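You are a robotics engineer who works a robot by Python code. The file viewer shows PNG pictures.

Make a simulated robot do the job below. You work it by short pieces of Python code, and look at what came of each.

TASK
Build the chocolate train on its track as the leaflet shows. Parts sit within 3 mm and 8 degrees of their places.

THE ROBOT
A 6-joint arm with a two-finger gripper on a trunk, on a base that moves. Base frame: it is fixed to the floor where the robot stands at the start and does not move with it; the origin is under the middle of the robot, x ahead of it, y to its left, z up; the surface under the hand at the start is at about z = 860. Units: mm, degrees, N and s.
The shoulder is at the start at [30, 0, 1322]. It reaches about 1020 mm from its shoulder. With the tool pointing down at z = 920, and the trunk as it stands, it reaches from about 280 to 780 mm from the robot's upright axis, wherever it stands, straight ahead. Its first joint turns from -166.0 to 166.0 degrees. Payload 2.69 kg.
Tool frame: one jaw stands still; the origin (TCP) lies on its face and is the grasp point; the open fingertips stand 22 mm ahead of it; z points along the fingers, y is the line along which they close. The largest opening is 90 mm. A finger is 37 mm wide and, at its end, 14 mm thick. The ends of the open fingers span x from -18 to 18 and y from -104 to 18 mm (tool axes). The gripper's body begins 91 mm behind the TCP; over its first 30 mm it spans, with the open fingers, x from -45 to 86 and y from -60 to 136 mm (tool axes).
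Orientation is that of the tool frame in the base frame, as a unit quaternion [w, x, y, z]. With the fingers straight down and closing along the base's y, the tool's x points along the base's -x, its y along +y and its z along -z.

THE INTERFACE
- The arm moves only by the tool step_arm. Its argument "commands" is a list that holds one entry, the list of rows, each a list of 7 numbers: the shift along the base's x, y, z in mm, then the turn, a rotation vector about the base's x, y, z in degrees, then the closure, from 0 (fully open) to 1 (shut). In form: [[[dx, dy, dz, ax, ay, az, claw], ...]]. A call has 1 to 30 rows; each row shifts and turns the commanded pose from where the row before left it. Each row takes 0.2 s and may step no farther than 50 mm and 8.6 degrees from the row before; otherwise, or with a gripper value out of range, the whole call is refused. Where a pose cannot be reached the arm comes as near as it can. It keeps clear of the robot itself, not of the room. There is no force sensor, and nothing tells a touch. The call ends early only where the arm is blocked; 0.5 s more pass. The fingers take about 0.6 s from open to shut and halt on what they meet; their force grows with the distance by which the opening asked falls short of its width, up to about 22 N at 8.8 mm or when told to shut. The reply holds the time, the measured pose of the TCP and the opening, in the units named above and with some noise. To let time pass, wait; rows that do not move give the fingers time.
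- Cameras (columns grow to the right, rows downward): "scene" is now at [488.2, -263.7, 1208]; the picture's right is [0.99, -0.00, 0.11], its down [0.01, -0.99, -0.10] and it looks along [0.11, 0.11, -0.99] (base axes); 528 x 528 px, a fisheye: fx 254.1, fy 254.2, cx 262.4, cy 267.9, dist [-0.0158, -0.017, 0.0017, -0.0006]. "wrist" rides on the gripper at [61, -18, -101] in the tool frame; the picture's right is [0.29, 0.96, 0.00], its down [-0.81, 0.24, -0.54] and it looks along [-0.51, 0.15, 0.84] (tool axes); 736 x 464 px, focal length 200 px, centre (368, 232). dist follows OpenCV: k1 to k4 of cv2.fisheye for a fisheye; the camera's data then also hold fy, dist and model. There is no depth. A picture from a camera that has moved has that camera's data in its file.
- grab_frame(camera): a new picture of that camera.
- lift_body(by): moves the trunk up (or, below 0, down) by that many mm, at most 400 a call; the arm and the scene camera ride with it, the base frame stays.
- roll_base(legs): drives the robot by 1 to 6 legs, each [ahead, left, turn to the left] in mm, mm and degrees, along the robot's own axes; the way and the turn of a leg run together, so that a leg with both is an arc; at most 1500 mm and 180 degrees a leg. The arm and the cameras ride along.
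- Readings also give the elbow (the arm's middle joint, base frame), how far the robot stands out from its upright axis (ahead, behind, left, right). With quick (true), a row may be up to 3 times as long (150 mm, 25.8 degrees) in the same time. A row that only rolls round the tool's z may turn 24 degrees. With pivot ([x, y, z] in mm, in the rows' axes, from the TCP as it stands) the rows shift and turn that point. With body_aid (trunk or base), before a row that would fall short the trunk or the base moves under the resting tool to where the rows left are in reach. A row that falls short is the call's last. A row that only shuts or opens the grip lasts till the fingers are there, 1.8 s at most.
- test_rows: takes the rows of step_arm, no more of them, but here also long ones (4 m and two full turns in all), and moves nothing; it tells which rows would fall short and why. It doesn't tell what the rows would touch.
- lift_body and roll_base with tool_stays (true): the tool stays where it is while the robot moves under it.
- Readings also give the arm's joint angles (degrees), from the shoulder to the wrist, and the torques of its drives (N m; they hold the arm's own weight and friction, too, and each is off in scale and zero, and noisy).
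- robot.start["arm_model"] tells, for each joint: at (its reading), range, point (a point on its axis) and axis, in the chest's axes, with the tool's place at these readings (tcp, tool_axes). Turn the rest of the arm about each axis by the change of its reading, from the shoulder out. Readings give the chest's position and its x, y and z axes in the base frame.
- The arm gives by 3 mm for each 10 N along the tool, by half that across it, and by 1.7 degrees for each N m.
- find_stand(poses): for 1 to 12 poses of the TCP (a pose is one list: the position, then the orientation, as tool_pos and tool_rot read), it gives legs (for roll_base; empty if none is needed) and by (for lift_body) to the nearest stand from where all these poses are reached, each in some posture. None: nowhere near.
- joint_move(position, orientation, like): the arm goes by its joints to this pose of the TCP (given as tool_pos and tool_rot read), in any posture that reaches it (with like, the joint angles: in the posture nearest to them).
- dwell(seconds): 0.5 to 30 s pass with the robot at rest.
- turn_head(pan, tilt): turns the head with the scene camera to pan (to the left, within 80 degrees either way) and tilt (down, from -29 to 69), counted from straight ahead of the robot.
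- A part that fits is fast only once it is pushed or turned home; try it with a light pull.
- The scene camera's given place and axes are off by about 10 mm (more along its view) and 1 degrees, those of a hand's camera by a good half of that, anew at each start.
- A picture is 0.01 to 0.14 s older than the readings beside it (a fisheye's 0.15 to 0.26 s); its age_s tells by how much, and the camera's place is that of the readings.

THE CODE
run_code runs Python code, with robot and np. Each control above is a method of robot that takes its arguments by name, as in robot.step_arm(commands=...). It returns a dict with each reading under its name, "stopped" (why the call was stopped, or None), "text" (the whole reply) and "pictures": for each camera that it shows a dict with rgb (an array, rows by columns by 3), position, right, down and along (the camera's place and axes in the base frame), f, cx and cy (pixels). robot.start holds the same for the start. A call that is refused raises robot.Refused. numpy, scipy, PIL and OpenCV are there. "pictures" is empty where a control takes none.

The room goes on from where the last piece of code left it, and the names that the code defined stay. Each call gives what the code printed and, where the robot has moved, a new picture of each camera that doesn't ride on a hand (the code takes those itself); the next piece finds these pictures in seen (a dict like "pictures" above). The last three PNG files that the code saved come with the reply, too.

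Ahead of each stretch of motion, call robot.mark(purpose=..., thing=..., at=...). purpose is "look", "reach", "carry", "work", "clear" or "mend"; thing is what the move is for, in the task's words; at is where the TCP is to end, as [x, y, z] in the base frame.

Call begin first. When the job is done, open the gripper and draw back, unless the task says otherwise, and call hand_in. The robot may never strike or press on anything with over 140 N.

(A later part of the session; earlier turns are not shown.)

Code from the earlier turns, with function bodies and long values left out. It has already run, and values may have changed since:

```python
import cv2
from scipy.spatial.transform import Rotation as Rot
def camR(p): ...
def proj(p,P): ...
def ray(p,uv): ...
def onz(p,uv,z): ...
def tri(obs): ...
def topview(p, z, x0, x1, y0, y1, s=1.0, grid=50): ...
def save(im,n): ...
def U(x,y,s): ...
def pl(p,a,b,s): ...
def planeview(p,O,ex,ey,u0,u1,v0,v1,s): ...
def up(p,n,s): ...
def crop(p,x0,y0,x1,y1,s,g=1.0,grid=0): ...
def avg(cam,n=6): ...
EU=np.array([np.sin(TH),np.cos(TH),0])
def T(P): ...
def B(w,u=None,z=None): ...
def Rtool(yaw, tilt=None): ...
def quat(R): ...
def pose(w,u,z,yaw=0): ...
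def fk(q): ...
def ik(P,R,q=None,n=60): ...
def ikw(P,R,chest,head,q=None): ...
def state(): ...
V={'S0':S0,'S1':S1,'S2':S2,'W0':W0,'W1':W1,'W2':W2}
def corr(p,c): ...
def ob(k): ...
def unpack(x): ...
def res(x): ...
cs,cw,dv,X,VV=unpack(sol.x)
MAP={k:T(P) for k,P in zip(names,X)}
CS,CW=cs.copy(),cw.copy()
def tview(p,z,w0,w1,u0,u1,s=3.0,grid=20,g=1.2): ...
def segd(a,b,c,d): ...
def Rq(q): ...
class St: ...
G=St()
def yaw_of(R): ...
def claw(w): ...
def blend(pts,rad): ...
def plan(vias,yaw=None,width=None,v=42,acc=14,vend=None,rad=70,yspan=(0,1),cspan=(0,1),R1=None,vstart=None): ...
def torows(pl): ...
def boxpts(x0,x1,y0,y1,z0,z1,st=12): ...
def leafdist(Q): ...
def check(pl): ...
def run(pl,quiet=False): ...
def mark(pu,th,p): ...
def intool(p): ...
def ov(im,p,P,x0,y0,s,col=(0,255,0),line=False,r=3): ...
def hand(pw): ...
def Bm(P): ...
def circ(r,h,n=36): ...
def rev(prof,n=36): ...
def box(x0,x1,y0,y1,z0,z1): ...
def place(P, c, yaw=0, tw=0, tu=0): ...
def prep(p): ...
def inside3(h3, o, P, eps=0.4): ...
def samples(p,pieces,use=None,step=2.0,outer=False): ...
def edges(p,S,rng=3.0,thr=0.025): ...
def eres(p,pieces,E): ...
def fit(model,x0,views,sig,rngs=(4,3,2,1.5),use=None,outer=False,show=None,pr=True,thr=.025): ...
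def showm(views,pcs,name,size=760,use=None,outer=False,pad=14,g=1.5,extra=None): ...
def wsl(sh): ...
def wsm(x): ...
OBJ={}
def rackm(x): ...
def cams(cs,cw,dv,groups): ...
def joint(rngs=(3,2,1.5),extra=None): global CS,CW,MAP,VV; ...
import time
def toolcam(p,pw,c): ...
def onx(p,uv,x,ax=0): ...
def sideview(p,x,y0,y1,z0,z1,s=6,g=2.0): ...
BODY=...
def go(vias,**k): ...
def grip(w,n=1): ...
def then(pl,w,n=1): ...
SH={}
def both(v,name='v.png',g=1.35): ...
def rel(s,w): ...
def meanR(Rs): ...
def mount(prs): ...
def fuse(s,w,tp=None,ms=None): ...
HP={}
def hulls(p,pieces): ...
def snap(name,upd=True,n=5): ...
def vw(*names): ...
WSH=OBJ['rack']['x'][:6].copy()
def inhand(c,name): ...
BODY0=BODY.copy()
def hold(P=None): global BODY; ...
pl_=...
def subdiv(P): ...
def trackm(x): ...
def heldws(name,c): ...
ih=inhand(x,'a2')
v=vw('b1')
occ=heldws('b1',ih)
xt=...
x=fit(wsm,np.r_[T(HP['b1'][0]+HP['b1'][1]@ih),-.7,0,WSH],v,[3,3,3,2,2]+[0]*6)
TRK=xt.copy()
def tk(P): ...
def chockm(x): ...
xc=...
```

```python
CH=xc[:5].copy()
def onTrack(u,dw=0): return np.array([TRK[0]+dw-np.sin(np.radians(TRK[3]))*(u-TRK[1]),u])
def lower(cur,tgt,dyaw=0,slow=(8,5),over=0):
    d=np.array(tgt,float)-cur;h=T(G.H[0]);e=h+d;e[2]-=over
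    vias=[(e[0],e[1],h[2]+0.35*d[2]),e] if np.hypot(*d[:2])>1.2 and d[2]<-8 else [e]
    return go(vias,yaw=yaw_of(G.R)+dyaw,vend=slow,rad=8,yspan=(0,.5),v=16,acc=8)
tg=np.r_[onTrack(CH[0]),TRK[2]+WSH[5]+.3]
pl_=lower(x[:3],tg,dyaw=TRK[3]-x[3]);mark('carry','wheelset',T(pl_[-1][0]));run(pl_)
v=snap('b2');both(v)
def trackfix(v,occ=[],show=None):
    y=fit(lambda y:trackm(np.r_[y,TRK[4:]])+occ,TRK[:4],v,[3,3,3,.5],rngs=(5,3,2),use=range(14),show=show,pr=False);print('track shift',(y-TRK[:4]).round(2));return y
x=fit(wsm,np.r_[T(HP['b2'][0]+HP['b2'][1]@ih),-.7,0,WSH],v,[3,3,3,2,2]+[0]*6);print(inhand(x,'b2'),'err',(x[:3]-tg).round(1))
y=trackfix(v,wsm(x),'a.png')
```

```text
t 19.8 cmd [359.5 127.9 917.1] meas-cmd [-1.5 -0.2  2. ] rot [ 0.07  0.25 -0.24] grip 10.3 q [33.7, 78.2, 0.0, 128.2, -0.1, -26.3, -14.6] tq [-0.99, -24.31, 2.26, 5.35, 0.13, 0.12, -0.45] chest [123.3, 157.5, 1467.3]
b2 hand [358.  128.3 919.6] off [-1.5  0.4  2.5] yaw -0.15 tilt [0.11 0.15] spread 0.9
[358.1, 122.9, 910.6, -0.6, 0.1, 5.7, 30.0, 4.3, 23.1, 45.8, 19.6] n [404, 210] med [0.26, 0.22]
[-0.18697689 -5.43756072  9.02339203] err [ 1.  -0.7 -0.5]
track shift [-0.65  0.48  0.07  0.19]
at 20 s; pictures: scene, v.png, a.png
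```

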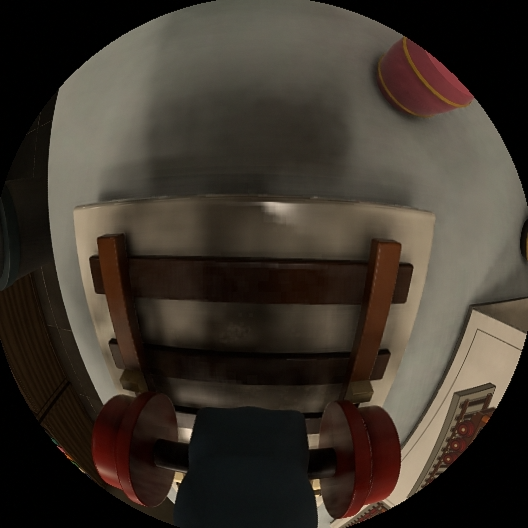

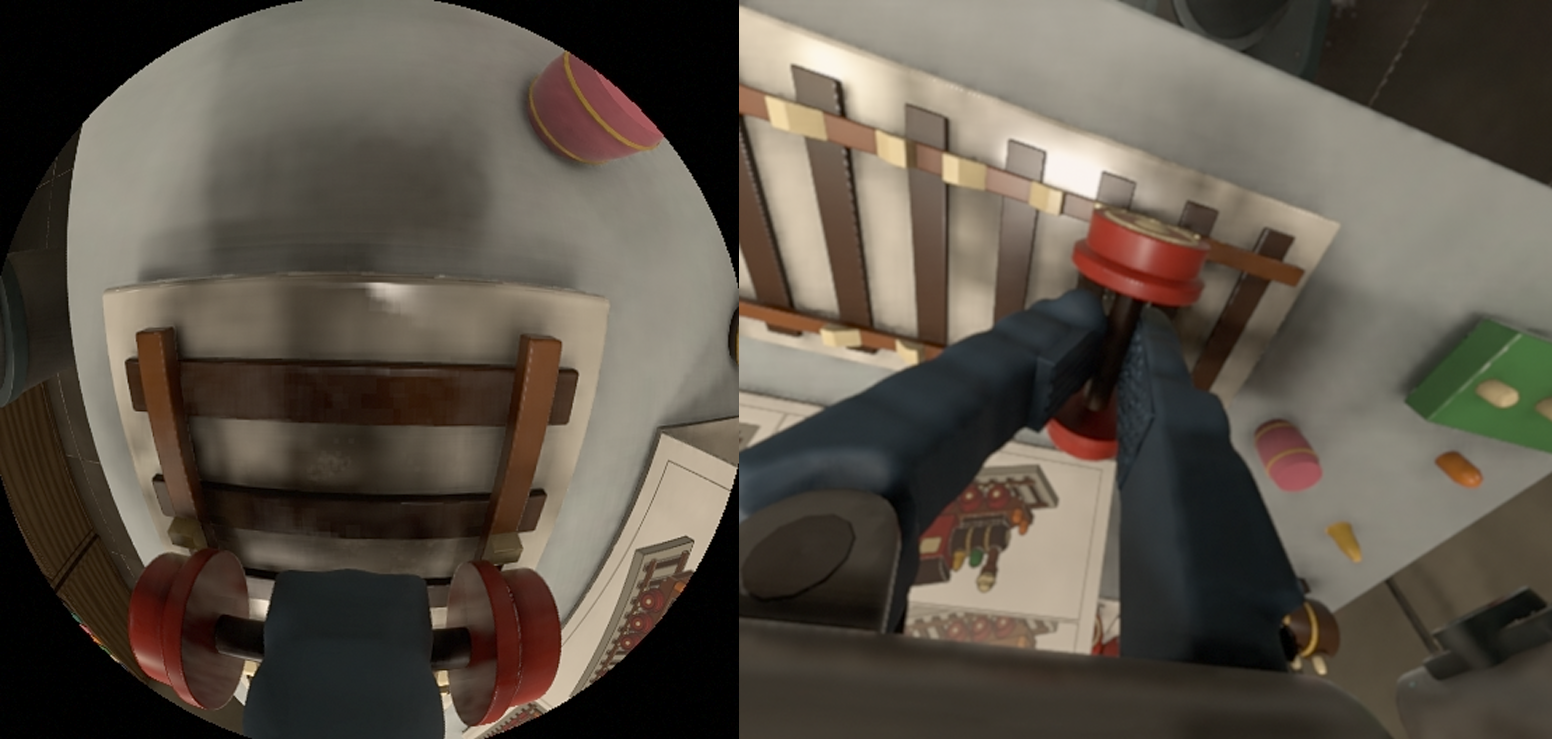

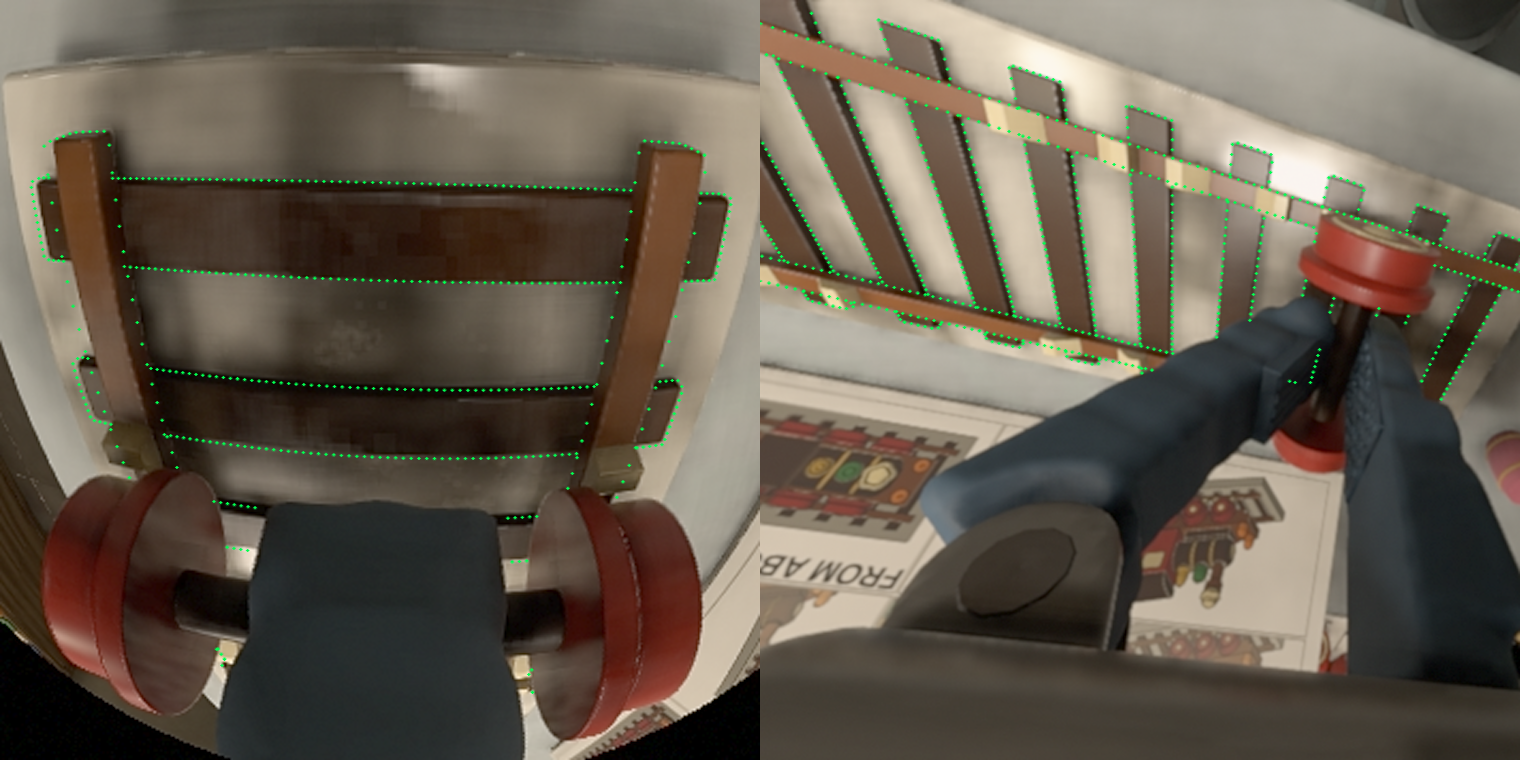

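```python
def addview(*names):
    for n in names: V['S'+n],V['W'+n]=SH[n]
def maskout(name,pcs,grow=2):
    # add a held part to the picture's mask (for fits of other things)
    out=[]
    for p,c in zip(SH[name],(CS,CW)):
        q=dict(p);m=q['bad'].copy();pc=corr(p,c)
        for P in pcs:
            uv=proj(pc,P);uv=uv[uv[:,0]>-5000]
            if len(uv)>2: cv2.fillConvexPoly(m,cv2.convexHull(uv.round().astype(np.int32)),1)
        q['bad']=cv2.dilate(m,np.ones((2*grow+1,2*grow+1),np.uint8));out.append(q)
    return out
V['Sb1'],V['Wb1']=maskout('b1',occ);V['Sb2'],V['Wb2']=maskout('b2',wsm(x))
OBJ['track']=dict(m=trackm,x=TRK.copy(),sig=np.r_[9,9,9,2,np.ones(8)*2],views=['Sb1','Wb1','Sb2','Wb2','S0','W0','S2'],use=None,outer=False)
t0=time.time();joint(rngs=(3,1.5));print(time.time()-t0)
print(OBJ['track']['x'].round(2));print(OBJ['rack']['x'][:6].round(2));print(OBJ['rack']['x'][6:].reshape(5,4).round(1));print({k:MAP[k].round(1).tolist() for k in('tFL','tBL','stand','rack1','cream','dome')})
```

```text
CS [ 5.25 -2.04 22.93  0.09  0.28  1.18] +- [1.32 0.7  0.49 0.04 0.04 0.05]
CW [-3.24  0.49 -1.96  0.92  0.35 -0.53] +- [0.87 1.14 0.64 0.04 0.04 0.05]
{'0': [0.37, -0.15, 0.01, -0.05, -0.05, -0.01], '1': [-0.27, 0.0, 0.08, 0.02, -0.03, 0.02], '2': [0.25, 0.12, -0.16, -0.03, -0.05, 0.08], '3': [0.9, -1.01, -0.59, 0.0, -0.06, -0.03], '4': [-0.13, -0.4, 0.08, 0.11, -0.04, 0.07], 'a1': [-0.92, 0.68, 0.27, -0.02, 0.09, -0.07], 'b1': [-0.16, 0.72, -0.34, -0.13, 0.01, 0.04], 'b2': [0.0, 0.05, 0.64, 0.1, 0.04, -0.05]}
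rack {'S2': (378, 0.18), 'S3': (1025, 0.14), 'S4': (918, 0.13), 'W4': (570, 0.23), 'Sa1': (875, 0.18), 'Wa1': (881, 0.24), 'S1': (306, 0.2)}
track {'Sb1': (524, 0.15), 'Wb1': (1101, 0.19), 'Sb2': (409, 0.24), 'Wb2': (1034, 0.18), 'S0': (810, 0.15), 'W0': (919, 0.31), 'S2': (594, 0.15)}
38.6882860660553
[356.59 176.85 890.96  -0.42  40.62   6.55   7.43  54.56  13.39   2.71  34.48  14.59]
[ 5.79 29.89  4.38 23.19 45.7  19.73]
[[750.7 122.7 890.2  -0.6]
 [751.3 186.4 890.4  -0.7]
 [751.9 250.1 890.6  -0.5]
 [752.5 311.3 890.6  -0.4]
 [753.3 377.7 890.3  -0.6]]
{'tFL': [255.9, 484.6, 860.5], 'tBL': [831.8, 481.8, 860.5], 'stand': [665.6, 157.1, 861.1], 'rack1': [696.0, 86.2, 868.9], 'cream': [629.4, 257.0, 896.8], 'dome': [552.7, 265.0, 868.9]}
at 20 s; pictures: none, as the robot has not moved
```

```python
TRK=OBJ['track']['x'].copy();WS=OBJ['rack']['x'][6:].reshape(5,4).copy();WSH=OBJ['rack']['x'][:6].copy()
xc=fit(lambda x:chockm(x)+occ,xc,[VV[k] for k in('Sb1','Wb1','S0','W0','Wb2')],[3]*5+[3,3,3,3,1],rngs=(3,2,1.5),use=range(20));CH=xc[:5].copy()
def trackfix(v,occ=[],show=None):
    y=fit(lambda y:trackm(np.r_[y,TRK[4:]])+occ,TRK[:4],v,[3,3,3,.3],rngs=(5,3,2),use=range(14),show=show,pr=False);return y
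def reltrack(c,y):
    # position in the track's own axes (w across, u along, z above the rail top)
    d=Rot.from_rotvec([0,0,-np.radians(y[3])]).as_matrix()@(np.array(c[:3])-y[:3]);return d+[0,TRK[1],0]
v=vw('b2');x=fit(wsm,x,v,[3,3,3,2,2]+[0]*6);y=trackfix(v,wsm(x));print((y-TRK[:4]).round(2),reltrack(x,y).round(1),CH[0],inhand(x,'b2'))
```

```text
[122.5, 69.9, 18.5, -93.8, -160.3, 7.8, 19.3, 20.5, 6.4, 3.9] n [140, 335, 281, 294, 295] med [0.17, 0.22, 0.31, 0.28, 0.21]
[357.5, 121.9, 911.1, -0.3, 0.2, 5.7, 30.0, 4.3, 23.1, 45.8, 19.6] n [404, 214] med [0.24, 0.29]
[ 0.04 -0.12 -0.34  0.08] [  1.2 122.   20.4] 122.52409155356644 [ 0.47468109 -6.48686136  8.50895598]
at 20 s; pictures: none, as the robot has not moved
```

```python
OFF_RACK=B(-0.6,0.7,2.3);OFF_TRK=B(-1.9,0.7,2.6)
def release(shift,width):
    pl=[]
    if np.linalg.norm(shift)>.6: pl.append((G.P+B(*shift),G.R,G.c))
    p=pl[-1][0] if pl else G.P
    return pl+[(p,G.R,claw(width))]
def chain(pl,f):
    # plan f from the end of pl
    s=(G.P,G.R,G.c);G.P,G.R,G.c=pl[-1]
    try: p2=f()
    finally: G.P,G.R,G.c=s
    return pl+p2
def next_ws(i,shift):
    h=T(G.H[0]);hold(None)
    mark('clear','wheelset',h+[0,2,0]);run(release(shift,25),quiet=True)
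    G.off=OFF_RACK;t=(WS[i,0]+.3,WS[i,1]+9.5,WS[i,2]+8.5)
    um=max(262,min(t[1],300))
    vias=[(h[0]+2,h[1]+3,935),(h[0]+2,h[1]+6,990),(520,um,995),(725,max(um-5,t[1]),995),(t[0],t[1],955),t]
    pl_=go(vias,yaw=-0.3,width=27,rad=[8,40,90,70,30],vend=(22,9),vstart=(10,8))
    if check(pl_):
        mark('reach','wheelset',t);run(pl_);v=snap('r%d'%i);both(v)
        x=fit(wsm,np.r_[WS[i],0,WSH],v,[3,3,3,2,0]+[0]*6);print('in hand',inhand(x,'r%d'%i).round(1));return x
x=next_ws(1,(-1,0.3,-.5))
```

```text
rows 19 hand-leaflet 23 arm axis-leaflet 113 ikerr 0.2 q end [20. 93. 49.  0. 38. -0.] | every row is in reach
t 24.7 cmd [752.2 195.2 896.6] meas-cmd [-1.3  0.9  1.8] rot [ 0.3   0.28 -0.28] grip 26.4 q [19.1, 91.2, 0.0, 52.8, 0.5, 36.1, 0.0] tq [-1.36, -35.19, 2.19, -6.04, 0.28, 0.09, -0.43] chest [125.7, 157.4, 1465.9]
r1 hand [751.  196.7 899.3] off [-1.2  1.5  2.7] yaw -0.81 tilt [0.25 0.15] spread 0.9
[752.6, 186.2, 889.2, -0.7, 0.0, 5.8, 29.9, 4.4, 23.2, 45.7, 19.7] n [395, 257] med [0.13, 0.28]
in hand [ -1.7 -10.5  10.1]
at 25 s; pictures: scene, v.png
```

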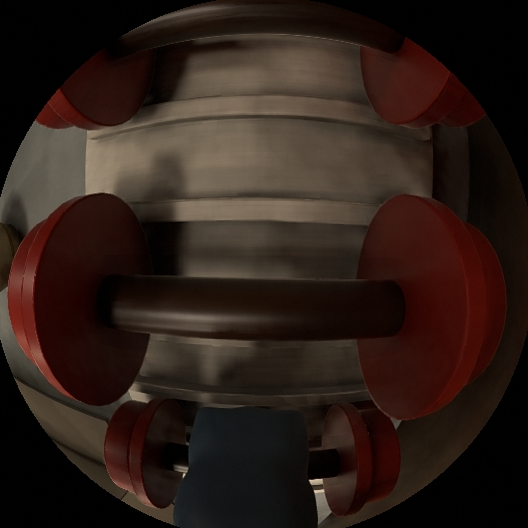

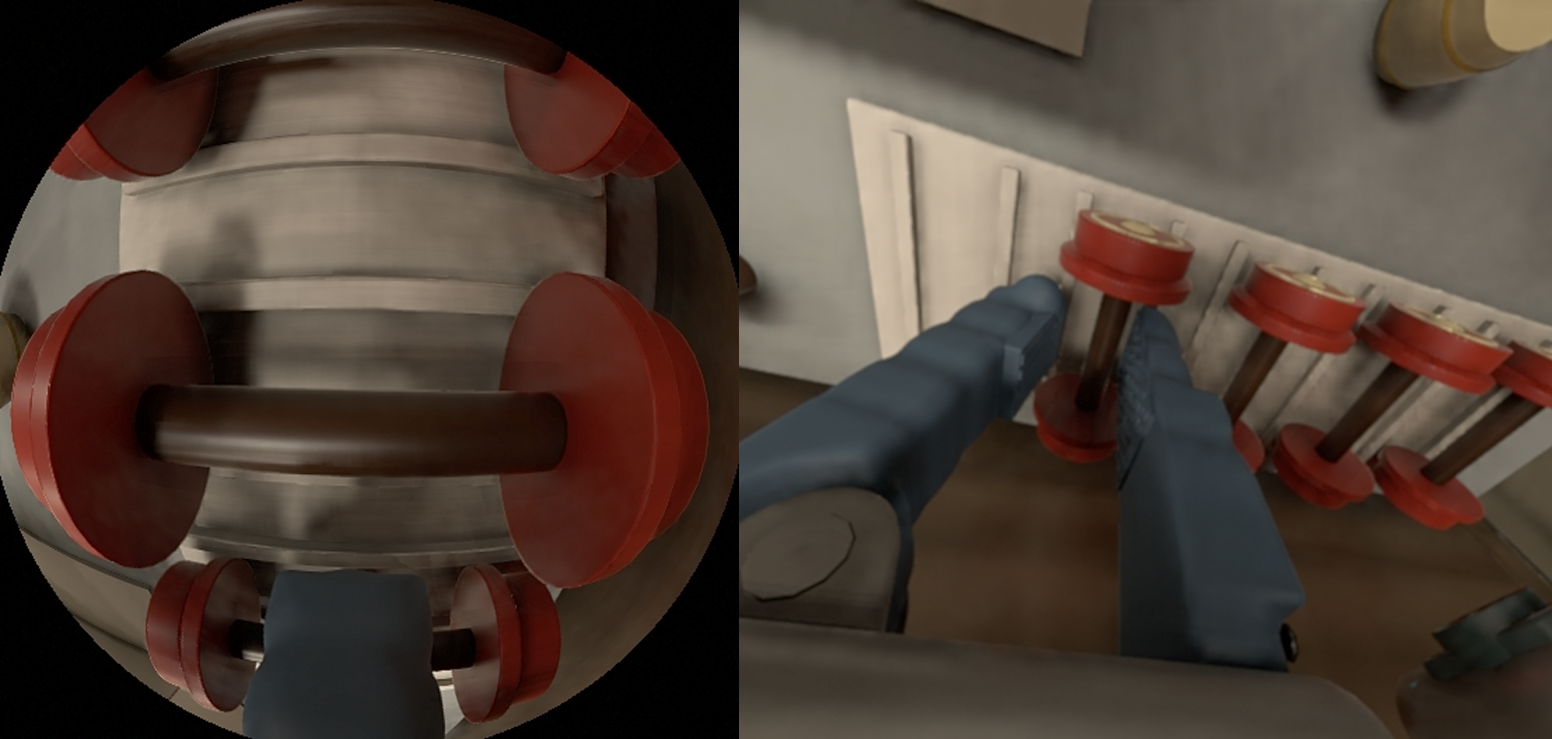

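```python
def carry_ws(i,x):
    ih=inhand(x,'r%d'%i);du=(ih[1]+6.5)*0.7;h=T(G.H[0])
    p1=G.P+du*EU;mark('reach','wheelset',h+[0,du,0])
    run([(G.P+.6*du*EU,G.R,claw(20)),(p1,G.R,claw(12)),(p1,G.R,claw(2))])
    assert 8<G.r['grip_width']<13
    hold(boxpts(-47,47,-30,18,-15,33));G.off=OFF_TRK
    w,u=onTrack(CH[i]);t=np.array([w+ih[0],u+6.5,TRK[2]+WSH[5]+ih[2]+28]);h=T(G.P+G.off)
    um=max(262,min(h[1],300))
    vias=[(h[0],h[1],965),(730,max(um-7,h[1]),1000),(520,um,1000)]+([(395,150,1000)] if u<50 else [])+[(t[0],t[1],995),t]
    pl_=go(vias,yaw=TRK[3]+.7,rad=[50,80,90]+([80] if u<50 else [])+[35],vstart=(12,8))
    if check(pl_):
        mark('carry','wheelset',t-[0,0,28]);run(pl_);n='h%d'%i;v=snap(n)
        c=T(G.H[0]+G.H[1]@np.array([ih[0],-6.5,ih[2]]))
        x=fit(wsm,np.r_[c,-.5,0,WSH],v,[3,3,3,2,2]+[0]*6);print('in hand',inhand(x,n).round(1))
        placed=[P for k in range(i) for P in wsm(np.r_[onTrack(CH[k]),TRK[2]+WSH[5],TRK[3],0,WSH])]
        y=trackfix(v,wsm(x)+placed);print('track',(y-TRK[:4]).round(2),'rel',reltrack(x,y).round(1),'goal u',CH[i].round(1));both(v)
        return x,y
x,y=carry_ws(1,x)
```

```text
t 25.8 cmd [752.2 192.4 896.6] meas-cmd [-3.2  1.7  2. ] rot [-0.06  0.34 -0.4 ] grip 10.4 q [19.3, 91.1, 0.0, 52.8, -0.2, 36.2, 0.4] tq [-1.78, -35.59, 2.38, -6.11, 0.32, 0.11, -0.42] chest [125.8, 157.4, 1465.9]
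rows 18 hand-leaflet 17 arm axis-leaflet 117 ikerr 0.0 q end [ 45.  74. 129.   0. -23. -26.] | every row is in reach
t 30.4 cmd [356.   75.7 946.2] meas-cmd [-2.2  1.1  1.2] rot [ 0.09  0.13 -0.51] grip 10.4 q [43.5, 73.0, 0.0, 130.1, 0.3, -23.1, -24.8] tq [-1.97, -23.5, 2.42, 4.43, 0.32, 0.29, -0.45] chest [123.3, 155.2, 1465.8]
h1 hand [354.4  77.1 948.7] off [-1.6  1.4  2.5] yaw -0.26 tilt [-0.07  0.2 ] spread 0.8
[355.5, 70.6, 939.7, -0.3, 0.1, 5.8, 29.9, 4.4, 23.2, 45.7, 19.7] n [444, 179] med [0.16, 0.27]
in hand [-1.1 -6.5  9. ]
track [-0.18  0.37 -0.04 -0.02] rel [-0.1 70.2 48.8] goal u 69.9
at 30 s; pictures: scene, v.png
```

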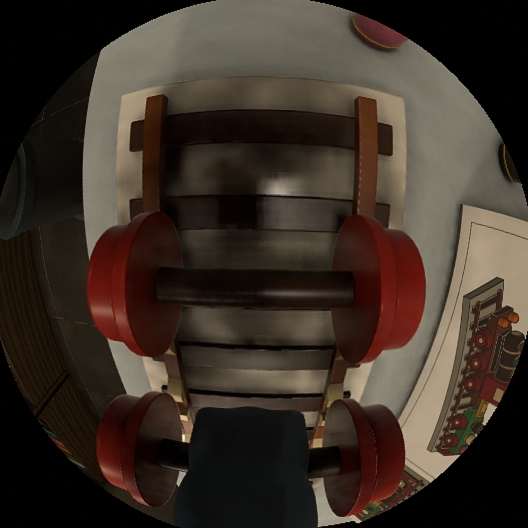

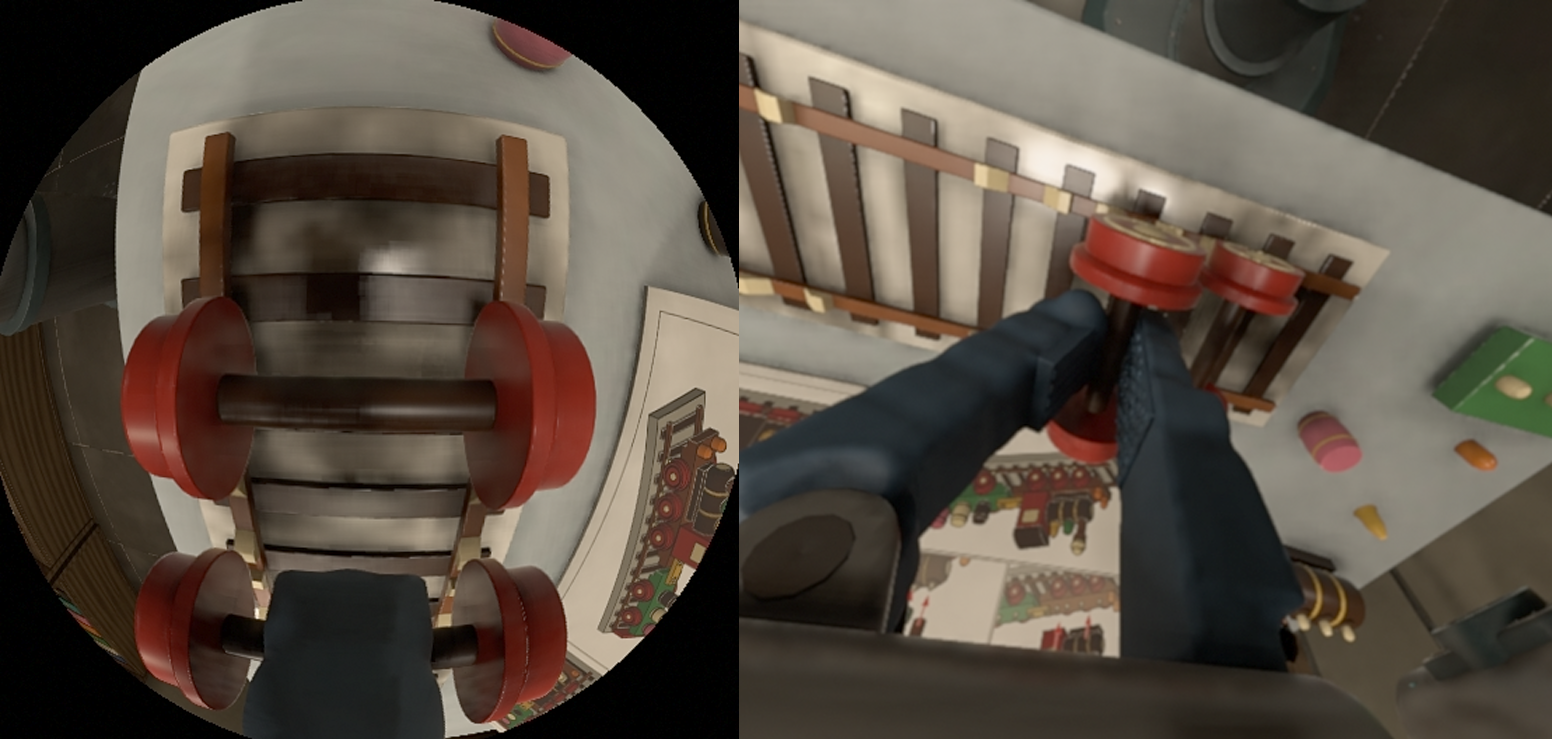

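```python
def set_ws(i,x,y):
    rl=reltrack(x,y);d=np.array([-rl[0]-.3,CH[i]-rl[1],WSH[5]+.3-rl[2]])
    pl_=lower(x[:3],x[:3]+d,dyaw=(y[3]-x[3]) if abs(y[3]-x[3])>.5 else 0);mark('carry','wheelset',T(pl_[-1][0]));run(pl_)
    n='d%d'%i;v=snap(n);x=fit(wsm,np.r_[x[:3]+d,x[3:]],v,[3,3,3,2,2]+[0]*6,pr=False)
    placed=[P for k in range(i) for P in wsm(np.r_[onTrack(CH[k]),TRK[2]+WSH[5],TRK[3],0,WSH])]
    y=trackfix(v,wsm(x)+placed);e=reltrack(x,y)-[0,CH[i],WSH[5]];print('err',e.round(1),'yaw',round(x[3]-y[3],1),'in hand',inhand(x,n).round(1));both(v)
    return e
def chk_ws(k,v,y):
    x=fit(wsm,np.r_[onTrack(CH[k]),TRK[2]+WSH[5],TRK[3],0,WSH],v,[3,3,3,2,2]+[0]*6,pr=False);print('ws',k,(reltrack(x,y)-[0,CH[k],WSH[5]]).round(1),round(x[3]-y[3],1),round(x[4],1))
chk_ws(0,vw('h1'),y)
e=set_ws(1,x,y)
```

```text
ws 0 [ 0.2 -0.2 -0.4] 0.2 0.2
t 31.8 cmd [355.8  75.4 917.4] meas-cmd [-3.6 -0.1  2.7] rot [-0.04  0.23 -0.51] grip 10.4 q [43.8, 77.3, 0.0, 126.5, 0.4, -23.7, -25.1] tq [-0.74, -23.56, 2.4, 4.7, 0.22, 0.09, -0.52] chest [123.6, 155.4, 1465.8]
d1 hand [353.6  75.5 920.4] off [-2.2  0.2  3. ] yaw -0.28 tilt [-0.07  0.25] spread 1.5
err [-0.5 -0.6  0.1] yaw 0.0 in hand [-1.1 -6.6  8.9]
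at 32 s; pictures: scene, v.png
```

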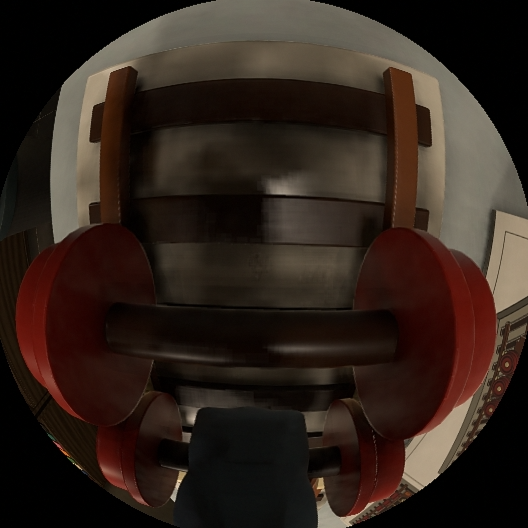

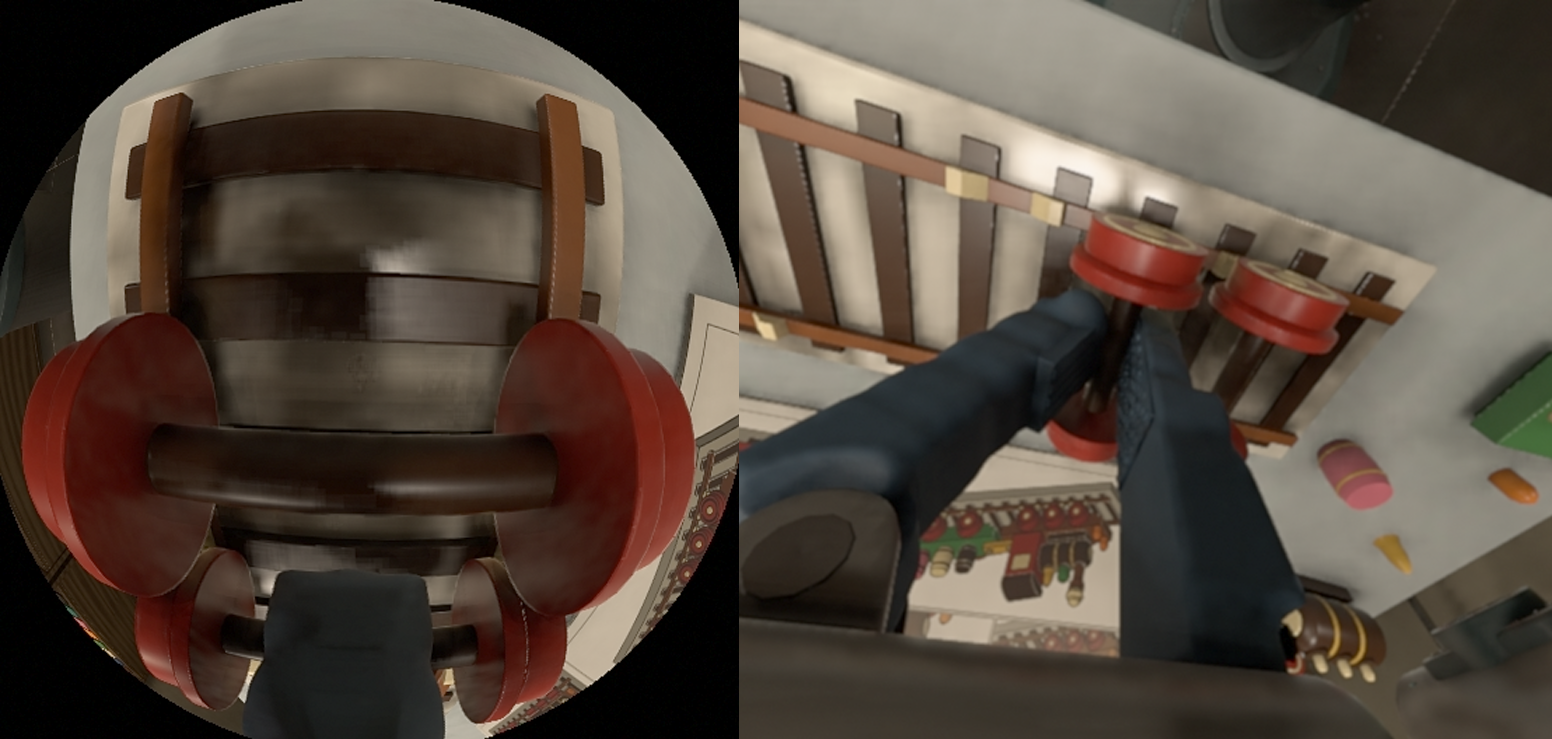

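```python
def next_ws(i,shift):
    h=T(G.H[0]);hold(None)
    mark('clear','wheelset',h+[0,2,0]);run(release(shift,25),quiet=True)
    G.off=OFF_RACK;t=(WS[i,0]+.8,WS[i,1]+9,WS[i,2]+8)
    um=max(262,min(t[1],300))
    vias=[(h[0]+2,h[1]+3,935),(h[0]+2,h[1]+6,990)]+([(400,150,995)] if h[1]<100 else [])+[(520,um,995),(725,max(um-5,t[1]),995),(t[0],t[1],955),t]
    pl_=go(vias,yaw=-0.2,width=27,rad=[8,40]+([80] if h[1]<100 else [])+[90,70,30],vend=(22,9),vstart=(10,8))
    assert check(pl_)
    mark('reach','wheelset',t);run(pl_);v=snap('r%d'%i);both(v,'p.png')
    x=fit(wsm,np.r_[WS[i],0,WSH],v,[3,3,3,2,0]+[0]*6);ih=inhand(x,'r%d'%i);print('in hand',ih.round(1))
    assert abs(ih[0])<5 and -15<ih[1]<-6 and 6<ih[2]<13
    return x
x=next_ws(2,(0,0,0));x,y=carry_ws(2,x)
```

```text
rows 20 hand-leaflet 20 arm axis-leaflet 143 ikerr 0.0 q end [14. 94. 48.  0. 38.  5.] | every row is in reach
t 37.3 cmd [753.3 258.4 896.3] meas-cmd [-0.2  1.7  1.1] rot [ 0.23  0.04 -0.14] grip 26.4 q [13.7, 91.9, 0.0, 50.9, 0.5, 37.0, 5.1] tq [-1.61, -35.32, 2.31, -5.88, 0.34, 0.08, -0.48] chest [125.6, 157.8, 1466.0]
r2 hand [753.4 260.3 897.7] off [0.2 1.9 1.4] yaw -0.43 tilt [0.31 0.07] spread 1.1
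[752.0, 250.7, 890.0, -0.7, 0.0, 5.8, 29.9, 4.4, 23.2, 45.7, 19.7] n [335, 250] med [0.15, 0.23]
in hand [ 1.4 -9.6  7.6]
t 38.6 cmd [753.3 256.2 896.3] meas-cmd [-0.3  0.7  2.5] rot [-0.17  0.32 -0.25] grip 10.5 q [13.7, 91.8, 0.0, 51.1, -0.2, 37.1, 5.6] tq [-1.93, -34.68, 2.4, -6.08, 0.33, 0.18, -0.52] chest [125.5, 157.8, 1466.0]
rows 19 hand-leaflet 23 arm axis-leaflet 146 ikerr 0.0 q end [ 53.  73. 125.   0. -18. -34.] | every row is in reach
t 42.8 cmd [358.7  24.3 943.7] meas-cmd [-0.4  0.3  3.2] rot [ 0.21  0.15 -0.62] grip 10.5 q [52.0, 72.1, 0.0, 126.3, -0.2, -18.5, -32.7] tq [-1.93, -25.39, 2.22, 4.2, 0.21, 0.14, -0.45] chest [121.6, 155.7, 1466.6]
h2 hand [358.6  24.7 946.9] off [-0.1  0.3  3.2] yaw -0.38 tilt [ 0.11 -0.01] spread 1.2
[358.4, 18.3, 938.4, -0.6, -0.1, 5.8, 29.9, 4.4, 23.2, 45.7, 19.7] n [423, 188] med [0.18, 0.23]
in hand [ 0.1 -6.4  8.5]
track [ 0.04 -0.49 -0.42 -0.08] rel [ 3.2 18.8 47.9] goal u 18.5
at 43 s; pictures: scene, p.png, v.png
```

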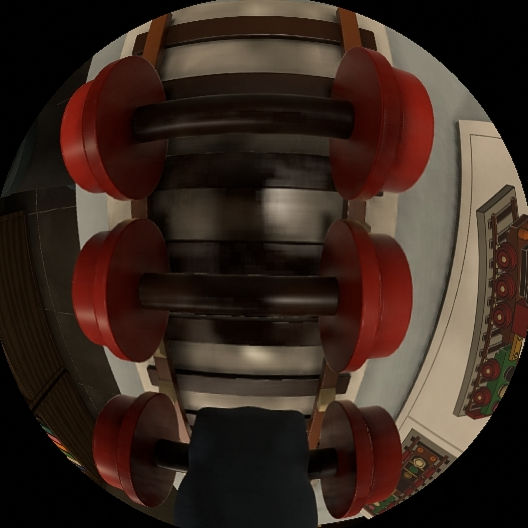

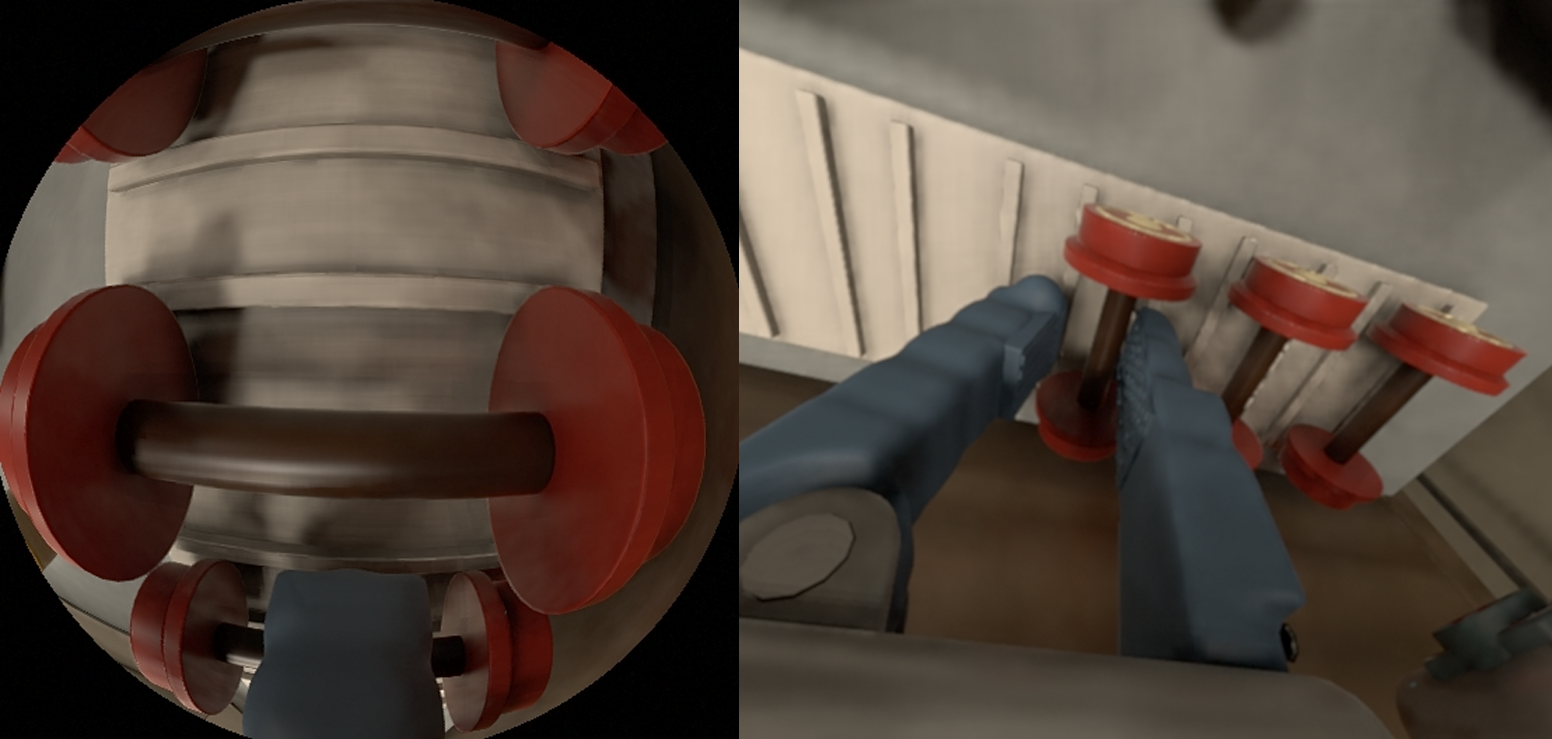

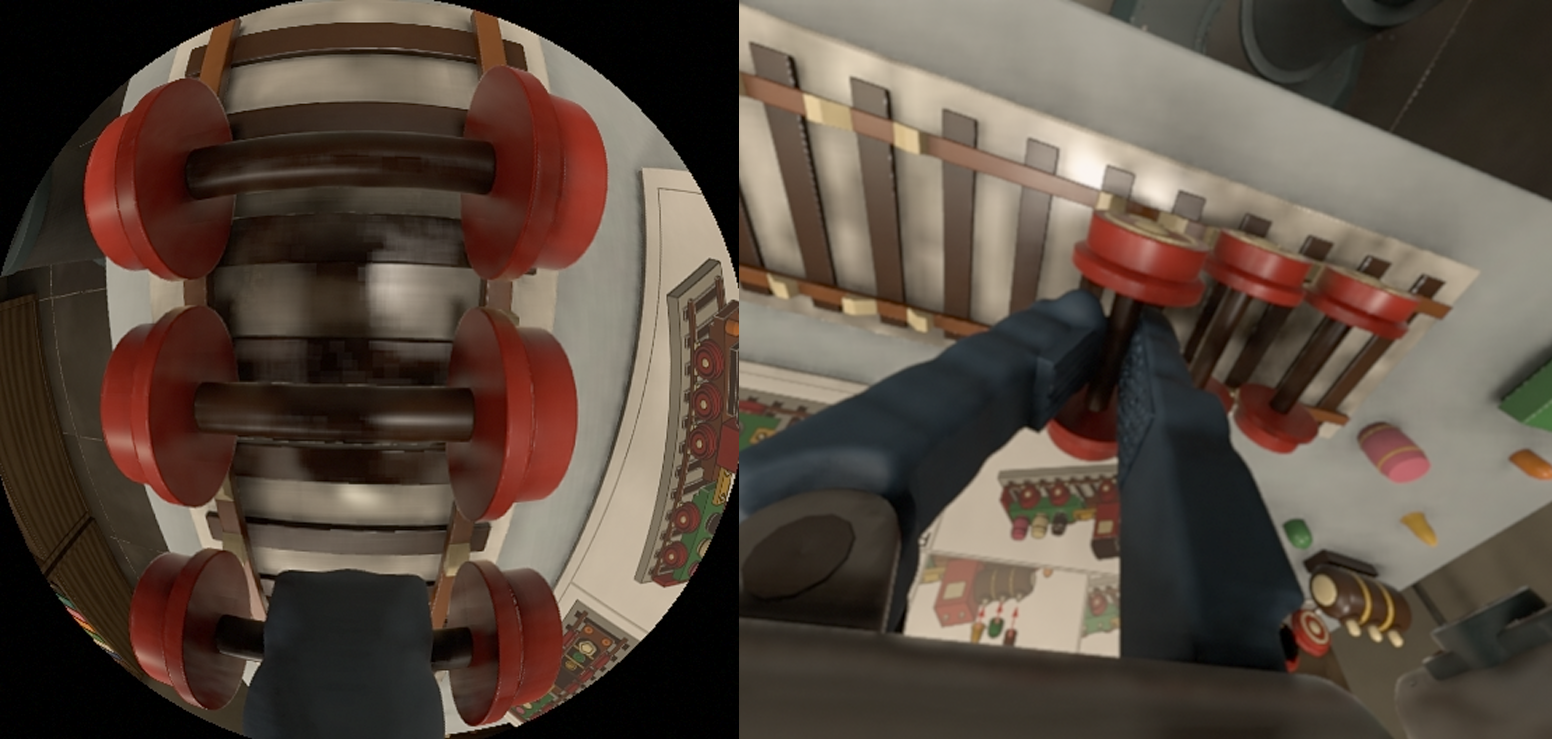

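```python
chk_ws(1,vw('h2'),y)
e=set_ws(2,x,y)
assert np.abs(e).max()<1.6
OFF_TRK=B(-1.0,0.5,2.8)
x=next_ws(3,(-e[0],0,-max(0,e[2]-.3)));x,y=carry_ws(3,x)
```

```text
ws 1 [-0.3 -0.6  0.1] 0.1 0.0
t 44.1 cmd [355.2  24.1 915.9] meas-cmd [0.  0.2 3.5] rot [ 0.09  0.13 -0.62] grip 10.5 q [52.3, 76.4, 0.0, 123.4, 0.2, -19.9, -33.4] tq [-0.93, -22.94, 2.16, 5.51, 0.37, 0.63, -0.44] chest [123.8, 156.4, 1466.8]
d2 hand [354.8  24.3 919.8] off [-0.4  0.2  3.9] yaw -0.30 tilt [-0.09  0.03] spread 1.0
err [-0.8 -0.2  0.2] yaw 0.0 in hand [ 0.2 -6.5  8.5]
rows 22 hand-leaflet 41 arm axis-leaflet 183 ikerr 0.0 q end [ 9. 95. 44.  0. 41. 11.] | every row is in reach
t 49.7 cmd [753.9 319.6 896.3] meas-cmd [-2.1  1.   2.2] rot [ 0.06  0.36 -0.03] grip 26.6 q [8.3, 93.3, 0.0, 47.3, 0.0, 39.4, 10.7] tq [-1.69, -35.87, 2.12, -6.43, 0.29, 0.12, -0.42] chest [126.7, 157.0, 1466.7]
r3 hand [752.7 321.6 898.7] off [-1.2  2.   2.4] yaw -0.26 tilt [-0.02  0.23] spread 1.3
[752.2, 311.5, 888.1, -0.8, 0.0, 5.8, 29.9, 4.4, 23.2, 45.7, 19.7] n [405, 250] med [0.13, 0.36]
in hand [  0.4 -10.   10.6]
t 50.5 cmd [753.9 317.1 896.3] meas-cmd [-2.1  2.5  1.1] rot [-0.06  0.34 -0.03] grip 10.6 q [8.7, 93.3, 0.0, 47.6, 0.2, 39.3, 10.2] tq [-1.21, -35.61, 2.46, -6.48, 0.3, 0.1, -0.48] chest [126.7, 157.0, 1466.7]
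rows 22 hand-leaflet 39 arm axis-leaflet 185 ikerr 0.0 q end [ 67.  71. 116.   1.  -7. -49.] | every row is in reach
t 55.3 cmd [356.  -87.8 946.4] meas-cmd [-3.5  1.5  2.6] rot [-0.02  0.11 -0.39] grip 10.6 q [66.1, 70.5, 0.0, 117.0, 0.7, -7.6, -47.8] tq [-1.29, -27.53, 2.26, 1.62, 0.22, 0.29, -0.41] chest [122.1, 155.1, 1466.0]
h3 hand [353.5 -86.3 948.8] off [-2.5  1.5  2.4] yaw -0.18 tilt [0.03 0.1 ] spread 1.6
[353.6, -92.8, 941.6, -0.4, -0.1, 5.8, 29.9, 4.4, 23.2, 45.7, 19.7] n [403, 191] med [0.19, 0.3]
in hand [-0.1 -6.4  7.3]
track [-0.46 -0.97 -0.2  -0.05] rel [ -0.3 -91.8  50.8] goal u -93.8
at 55 s; pictures: scene, p.png, v.png
```

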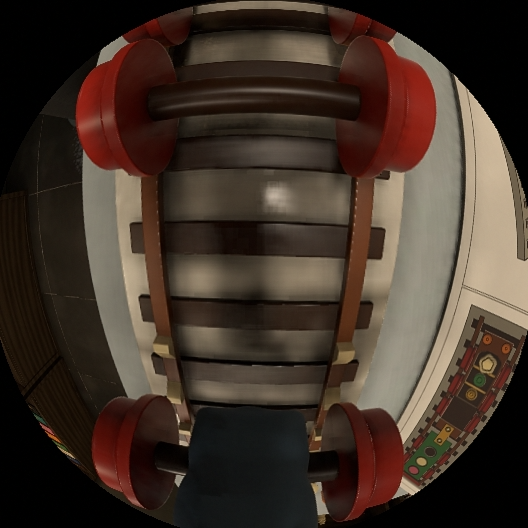

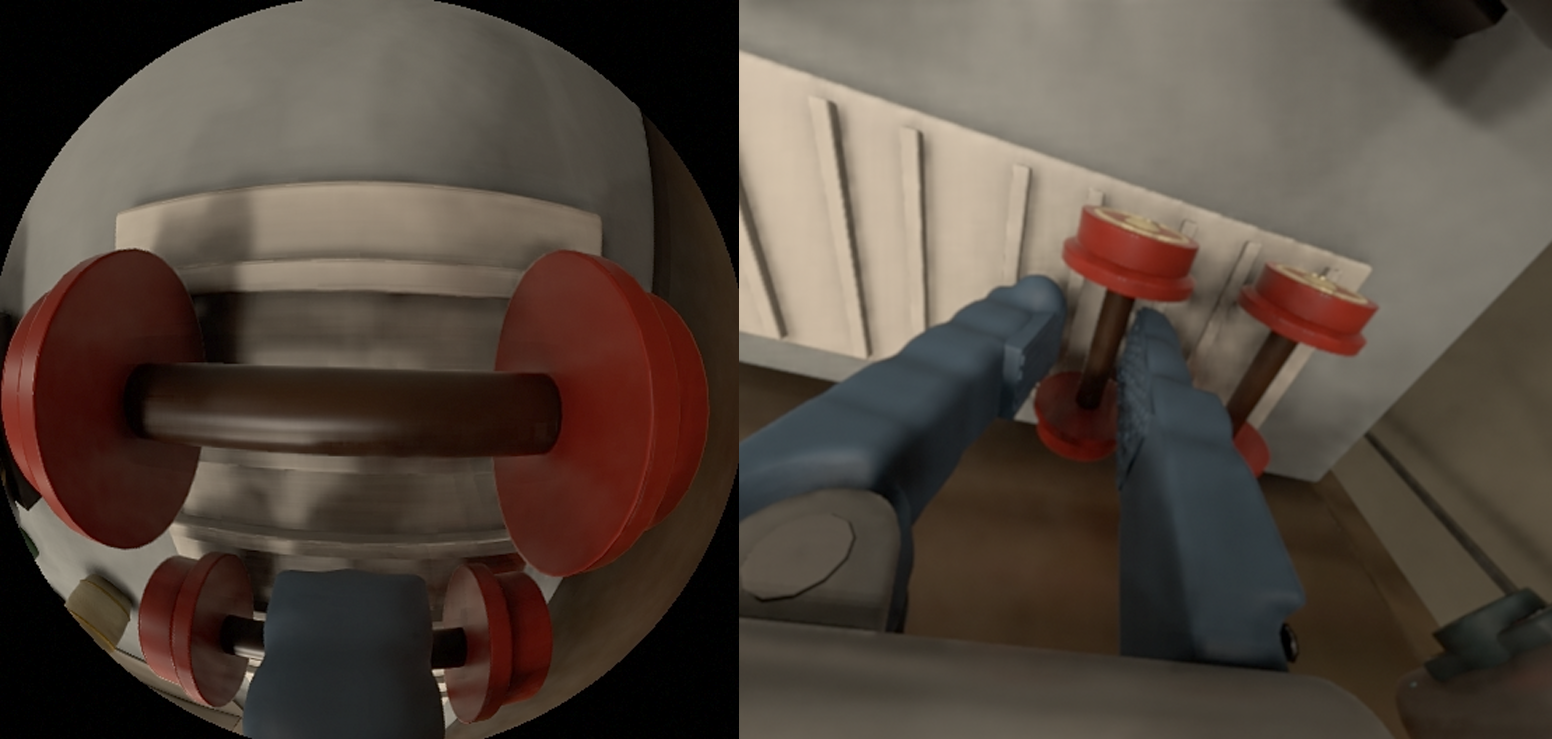

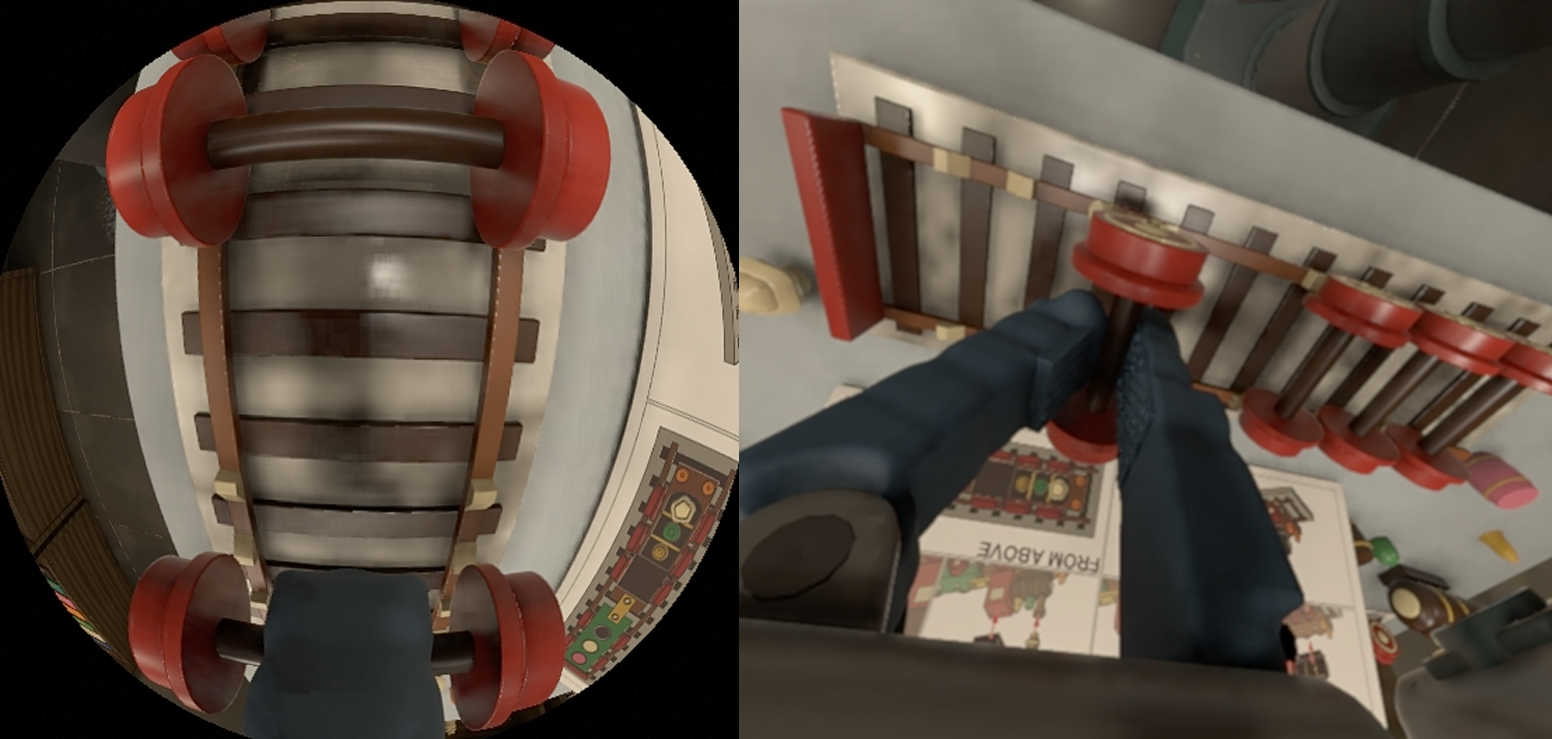

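```python
v=vw('h3');chk_ws(2,v,y)
T0=TRK.copy();TRK=np.r_[y,T0[4:]];occ=wsm(x)
xc2=fit(lambda z:chockm(z)+occ,np.r_[CH+(y[1]-T0[1]),xc[5:]],v,[0,0,0,3,3]+[0]*5,rngs=(4,3,2,1.5),use=range(12,20));TRK=T0
print(xc2[3:5]-(y[1]-T0[1]),CH);CH[3:5]=xc2[3:5]-(y[1]-T0[1])
e=set_ws(3,x,y)
assert np.abs(e).max()<1.6
OFF_TRK=B(-1.8,1.0,2.6)
x=next_ws(4,(-e[0],0,-max(0,e[2]-.3)));x,y=carry_ws(4,x)
```

```text
ws 2 [-0.5 -0.6 -0.5] 0.4 0.2
[121.6, 68.9, 17.5, -94.9, -161.4, 7.8, 19.3, 20.5, 6.4, 3.9] n [166, 122] med [0.19, 0.25]
[ -93.88935104 -160.38191558] [ 122.52409155   69.90817168   18.51574706  -93.83458478 -160.34072891]
t 56.7 cmd [356.  -89.9 915.7] meas-cmd [-1.2  0.8  0.1] rot [ 0.09  0.13 -0.39] grip 10.6 q [66.2, 75.0, 0.0, 113.2, 0.6, -8.1, -47.9] tq [-1.78, -27.47, 2.48, 2.32, 0.22, 0.16, -0.43] chest [122.3, 155.0, 1466.0]
d3 hand [355.  -88.8 917.5] off [-1.   1.1  1.8] yaw -0.19 tilt [0.06 0.15] spread 0.7
err [ 0.1 -1.2  1. ] yaw 0.0 in hand [-0.1 -6.5  7.3]
rows 25 hand-leaflet 43 arm axis-leaflet 194 ikerr 0.0 q end [ 3. 99. 35.  0. 46. 16.] | every row is in reach
t 63.8 cmd [754.7 386.  896. ] meas-cmd [-1.9  0.4  1.2] rot [ 0.09  0.13 -0.14] grip 26.9 q [3.1, 96.3, 0.0, 40.3, 0.2, 43.3, 16.0] tq [-1.53, -35.65, 2.52, -6.84, 0.29, 0.09, -0.45] chest [126.8, 158.8, 1466.5]
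r4 hand [754.  386.9 897.2] off [-0.8  0.9  1.2] yaw -0.44 tilt [0.12 0.04] spread 1.4
[754.1, 378.3, 889.9, -0.6, 0.0, 5.8, 29.9, 4.4, 23.2, 45.7, 19.7] n [367, 239] med [0.13, 0.22]
in hand [-0.2 -8.6  7.2]
t 65.4 cmd [754.7 384.5 896. ] meas-cmd [-1.6  0.6  1.3] rot [ 0.11  0.02 -0.25] grip 11.0 q [3.1, 95.9, 0.0, 41.2, 0.1, 42.7, 16.0] tq [-2.6, -35.68, 2.23, -6.97, 0.39, 0.1, -0.38] chest [126.8, 158.7, 1466.5]
rows 25 hand-leaflet 37 arm axis-leaflet 196 ikerr 0.3 q end [ 73.  72. 107.  -6.   1. -48.] | every row is in reach
t 70.9 cmd [ 355.8 -154.9  943.3] meas-cmd [-3.3 -0.7  3.3] rot [ 0.09  0.13 -0.62] grip 11.0 q [72.3, 71.2, 0.0, 108.6, -4.0, 0.3, -49.2] tq [-2.22, -27.72, 2.2, -0.42, 0.21, 0.3, -0.44] chest [122.2, 154.8, 1466.2]
h4 hand [ 353.1 -154.7  947.5] off [-2.6  0.2  4.2] yaw -0.32 tilt [0.16 0.1 ] spread 1.0
[353.8, -161.1, 940.1, -0.5, -0.0, 5.8, 29.9, 4.4, 23.2, 45.7, 19.7] n [396, 183] med [0.17, 0.27]
in hand [-0.7 -6.4  7.4]
track [-0.48 -0.22  1.44  0.04] rel [  -0.1 -160.9   47.7] goal u -160.4
at 71 s; pictures: scene, p.png, v.png
```

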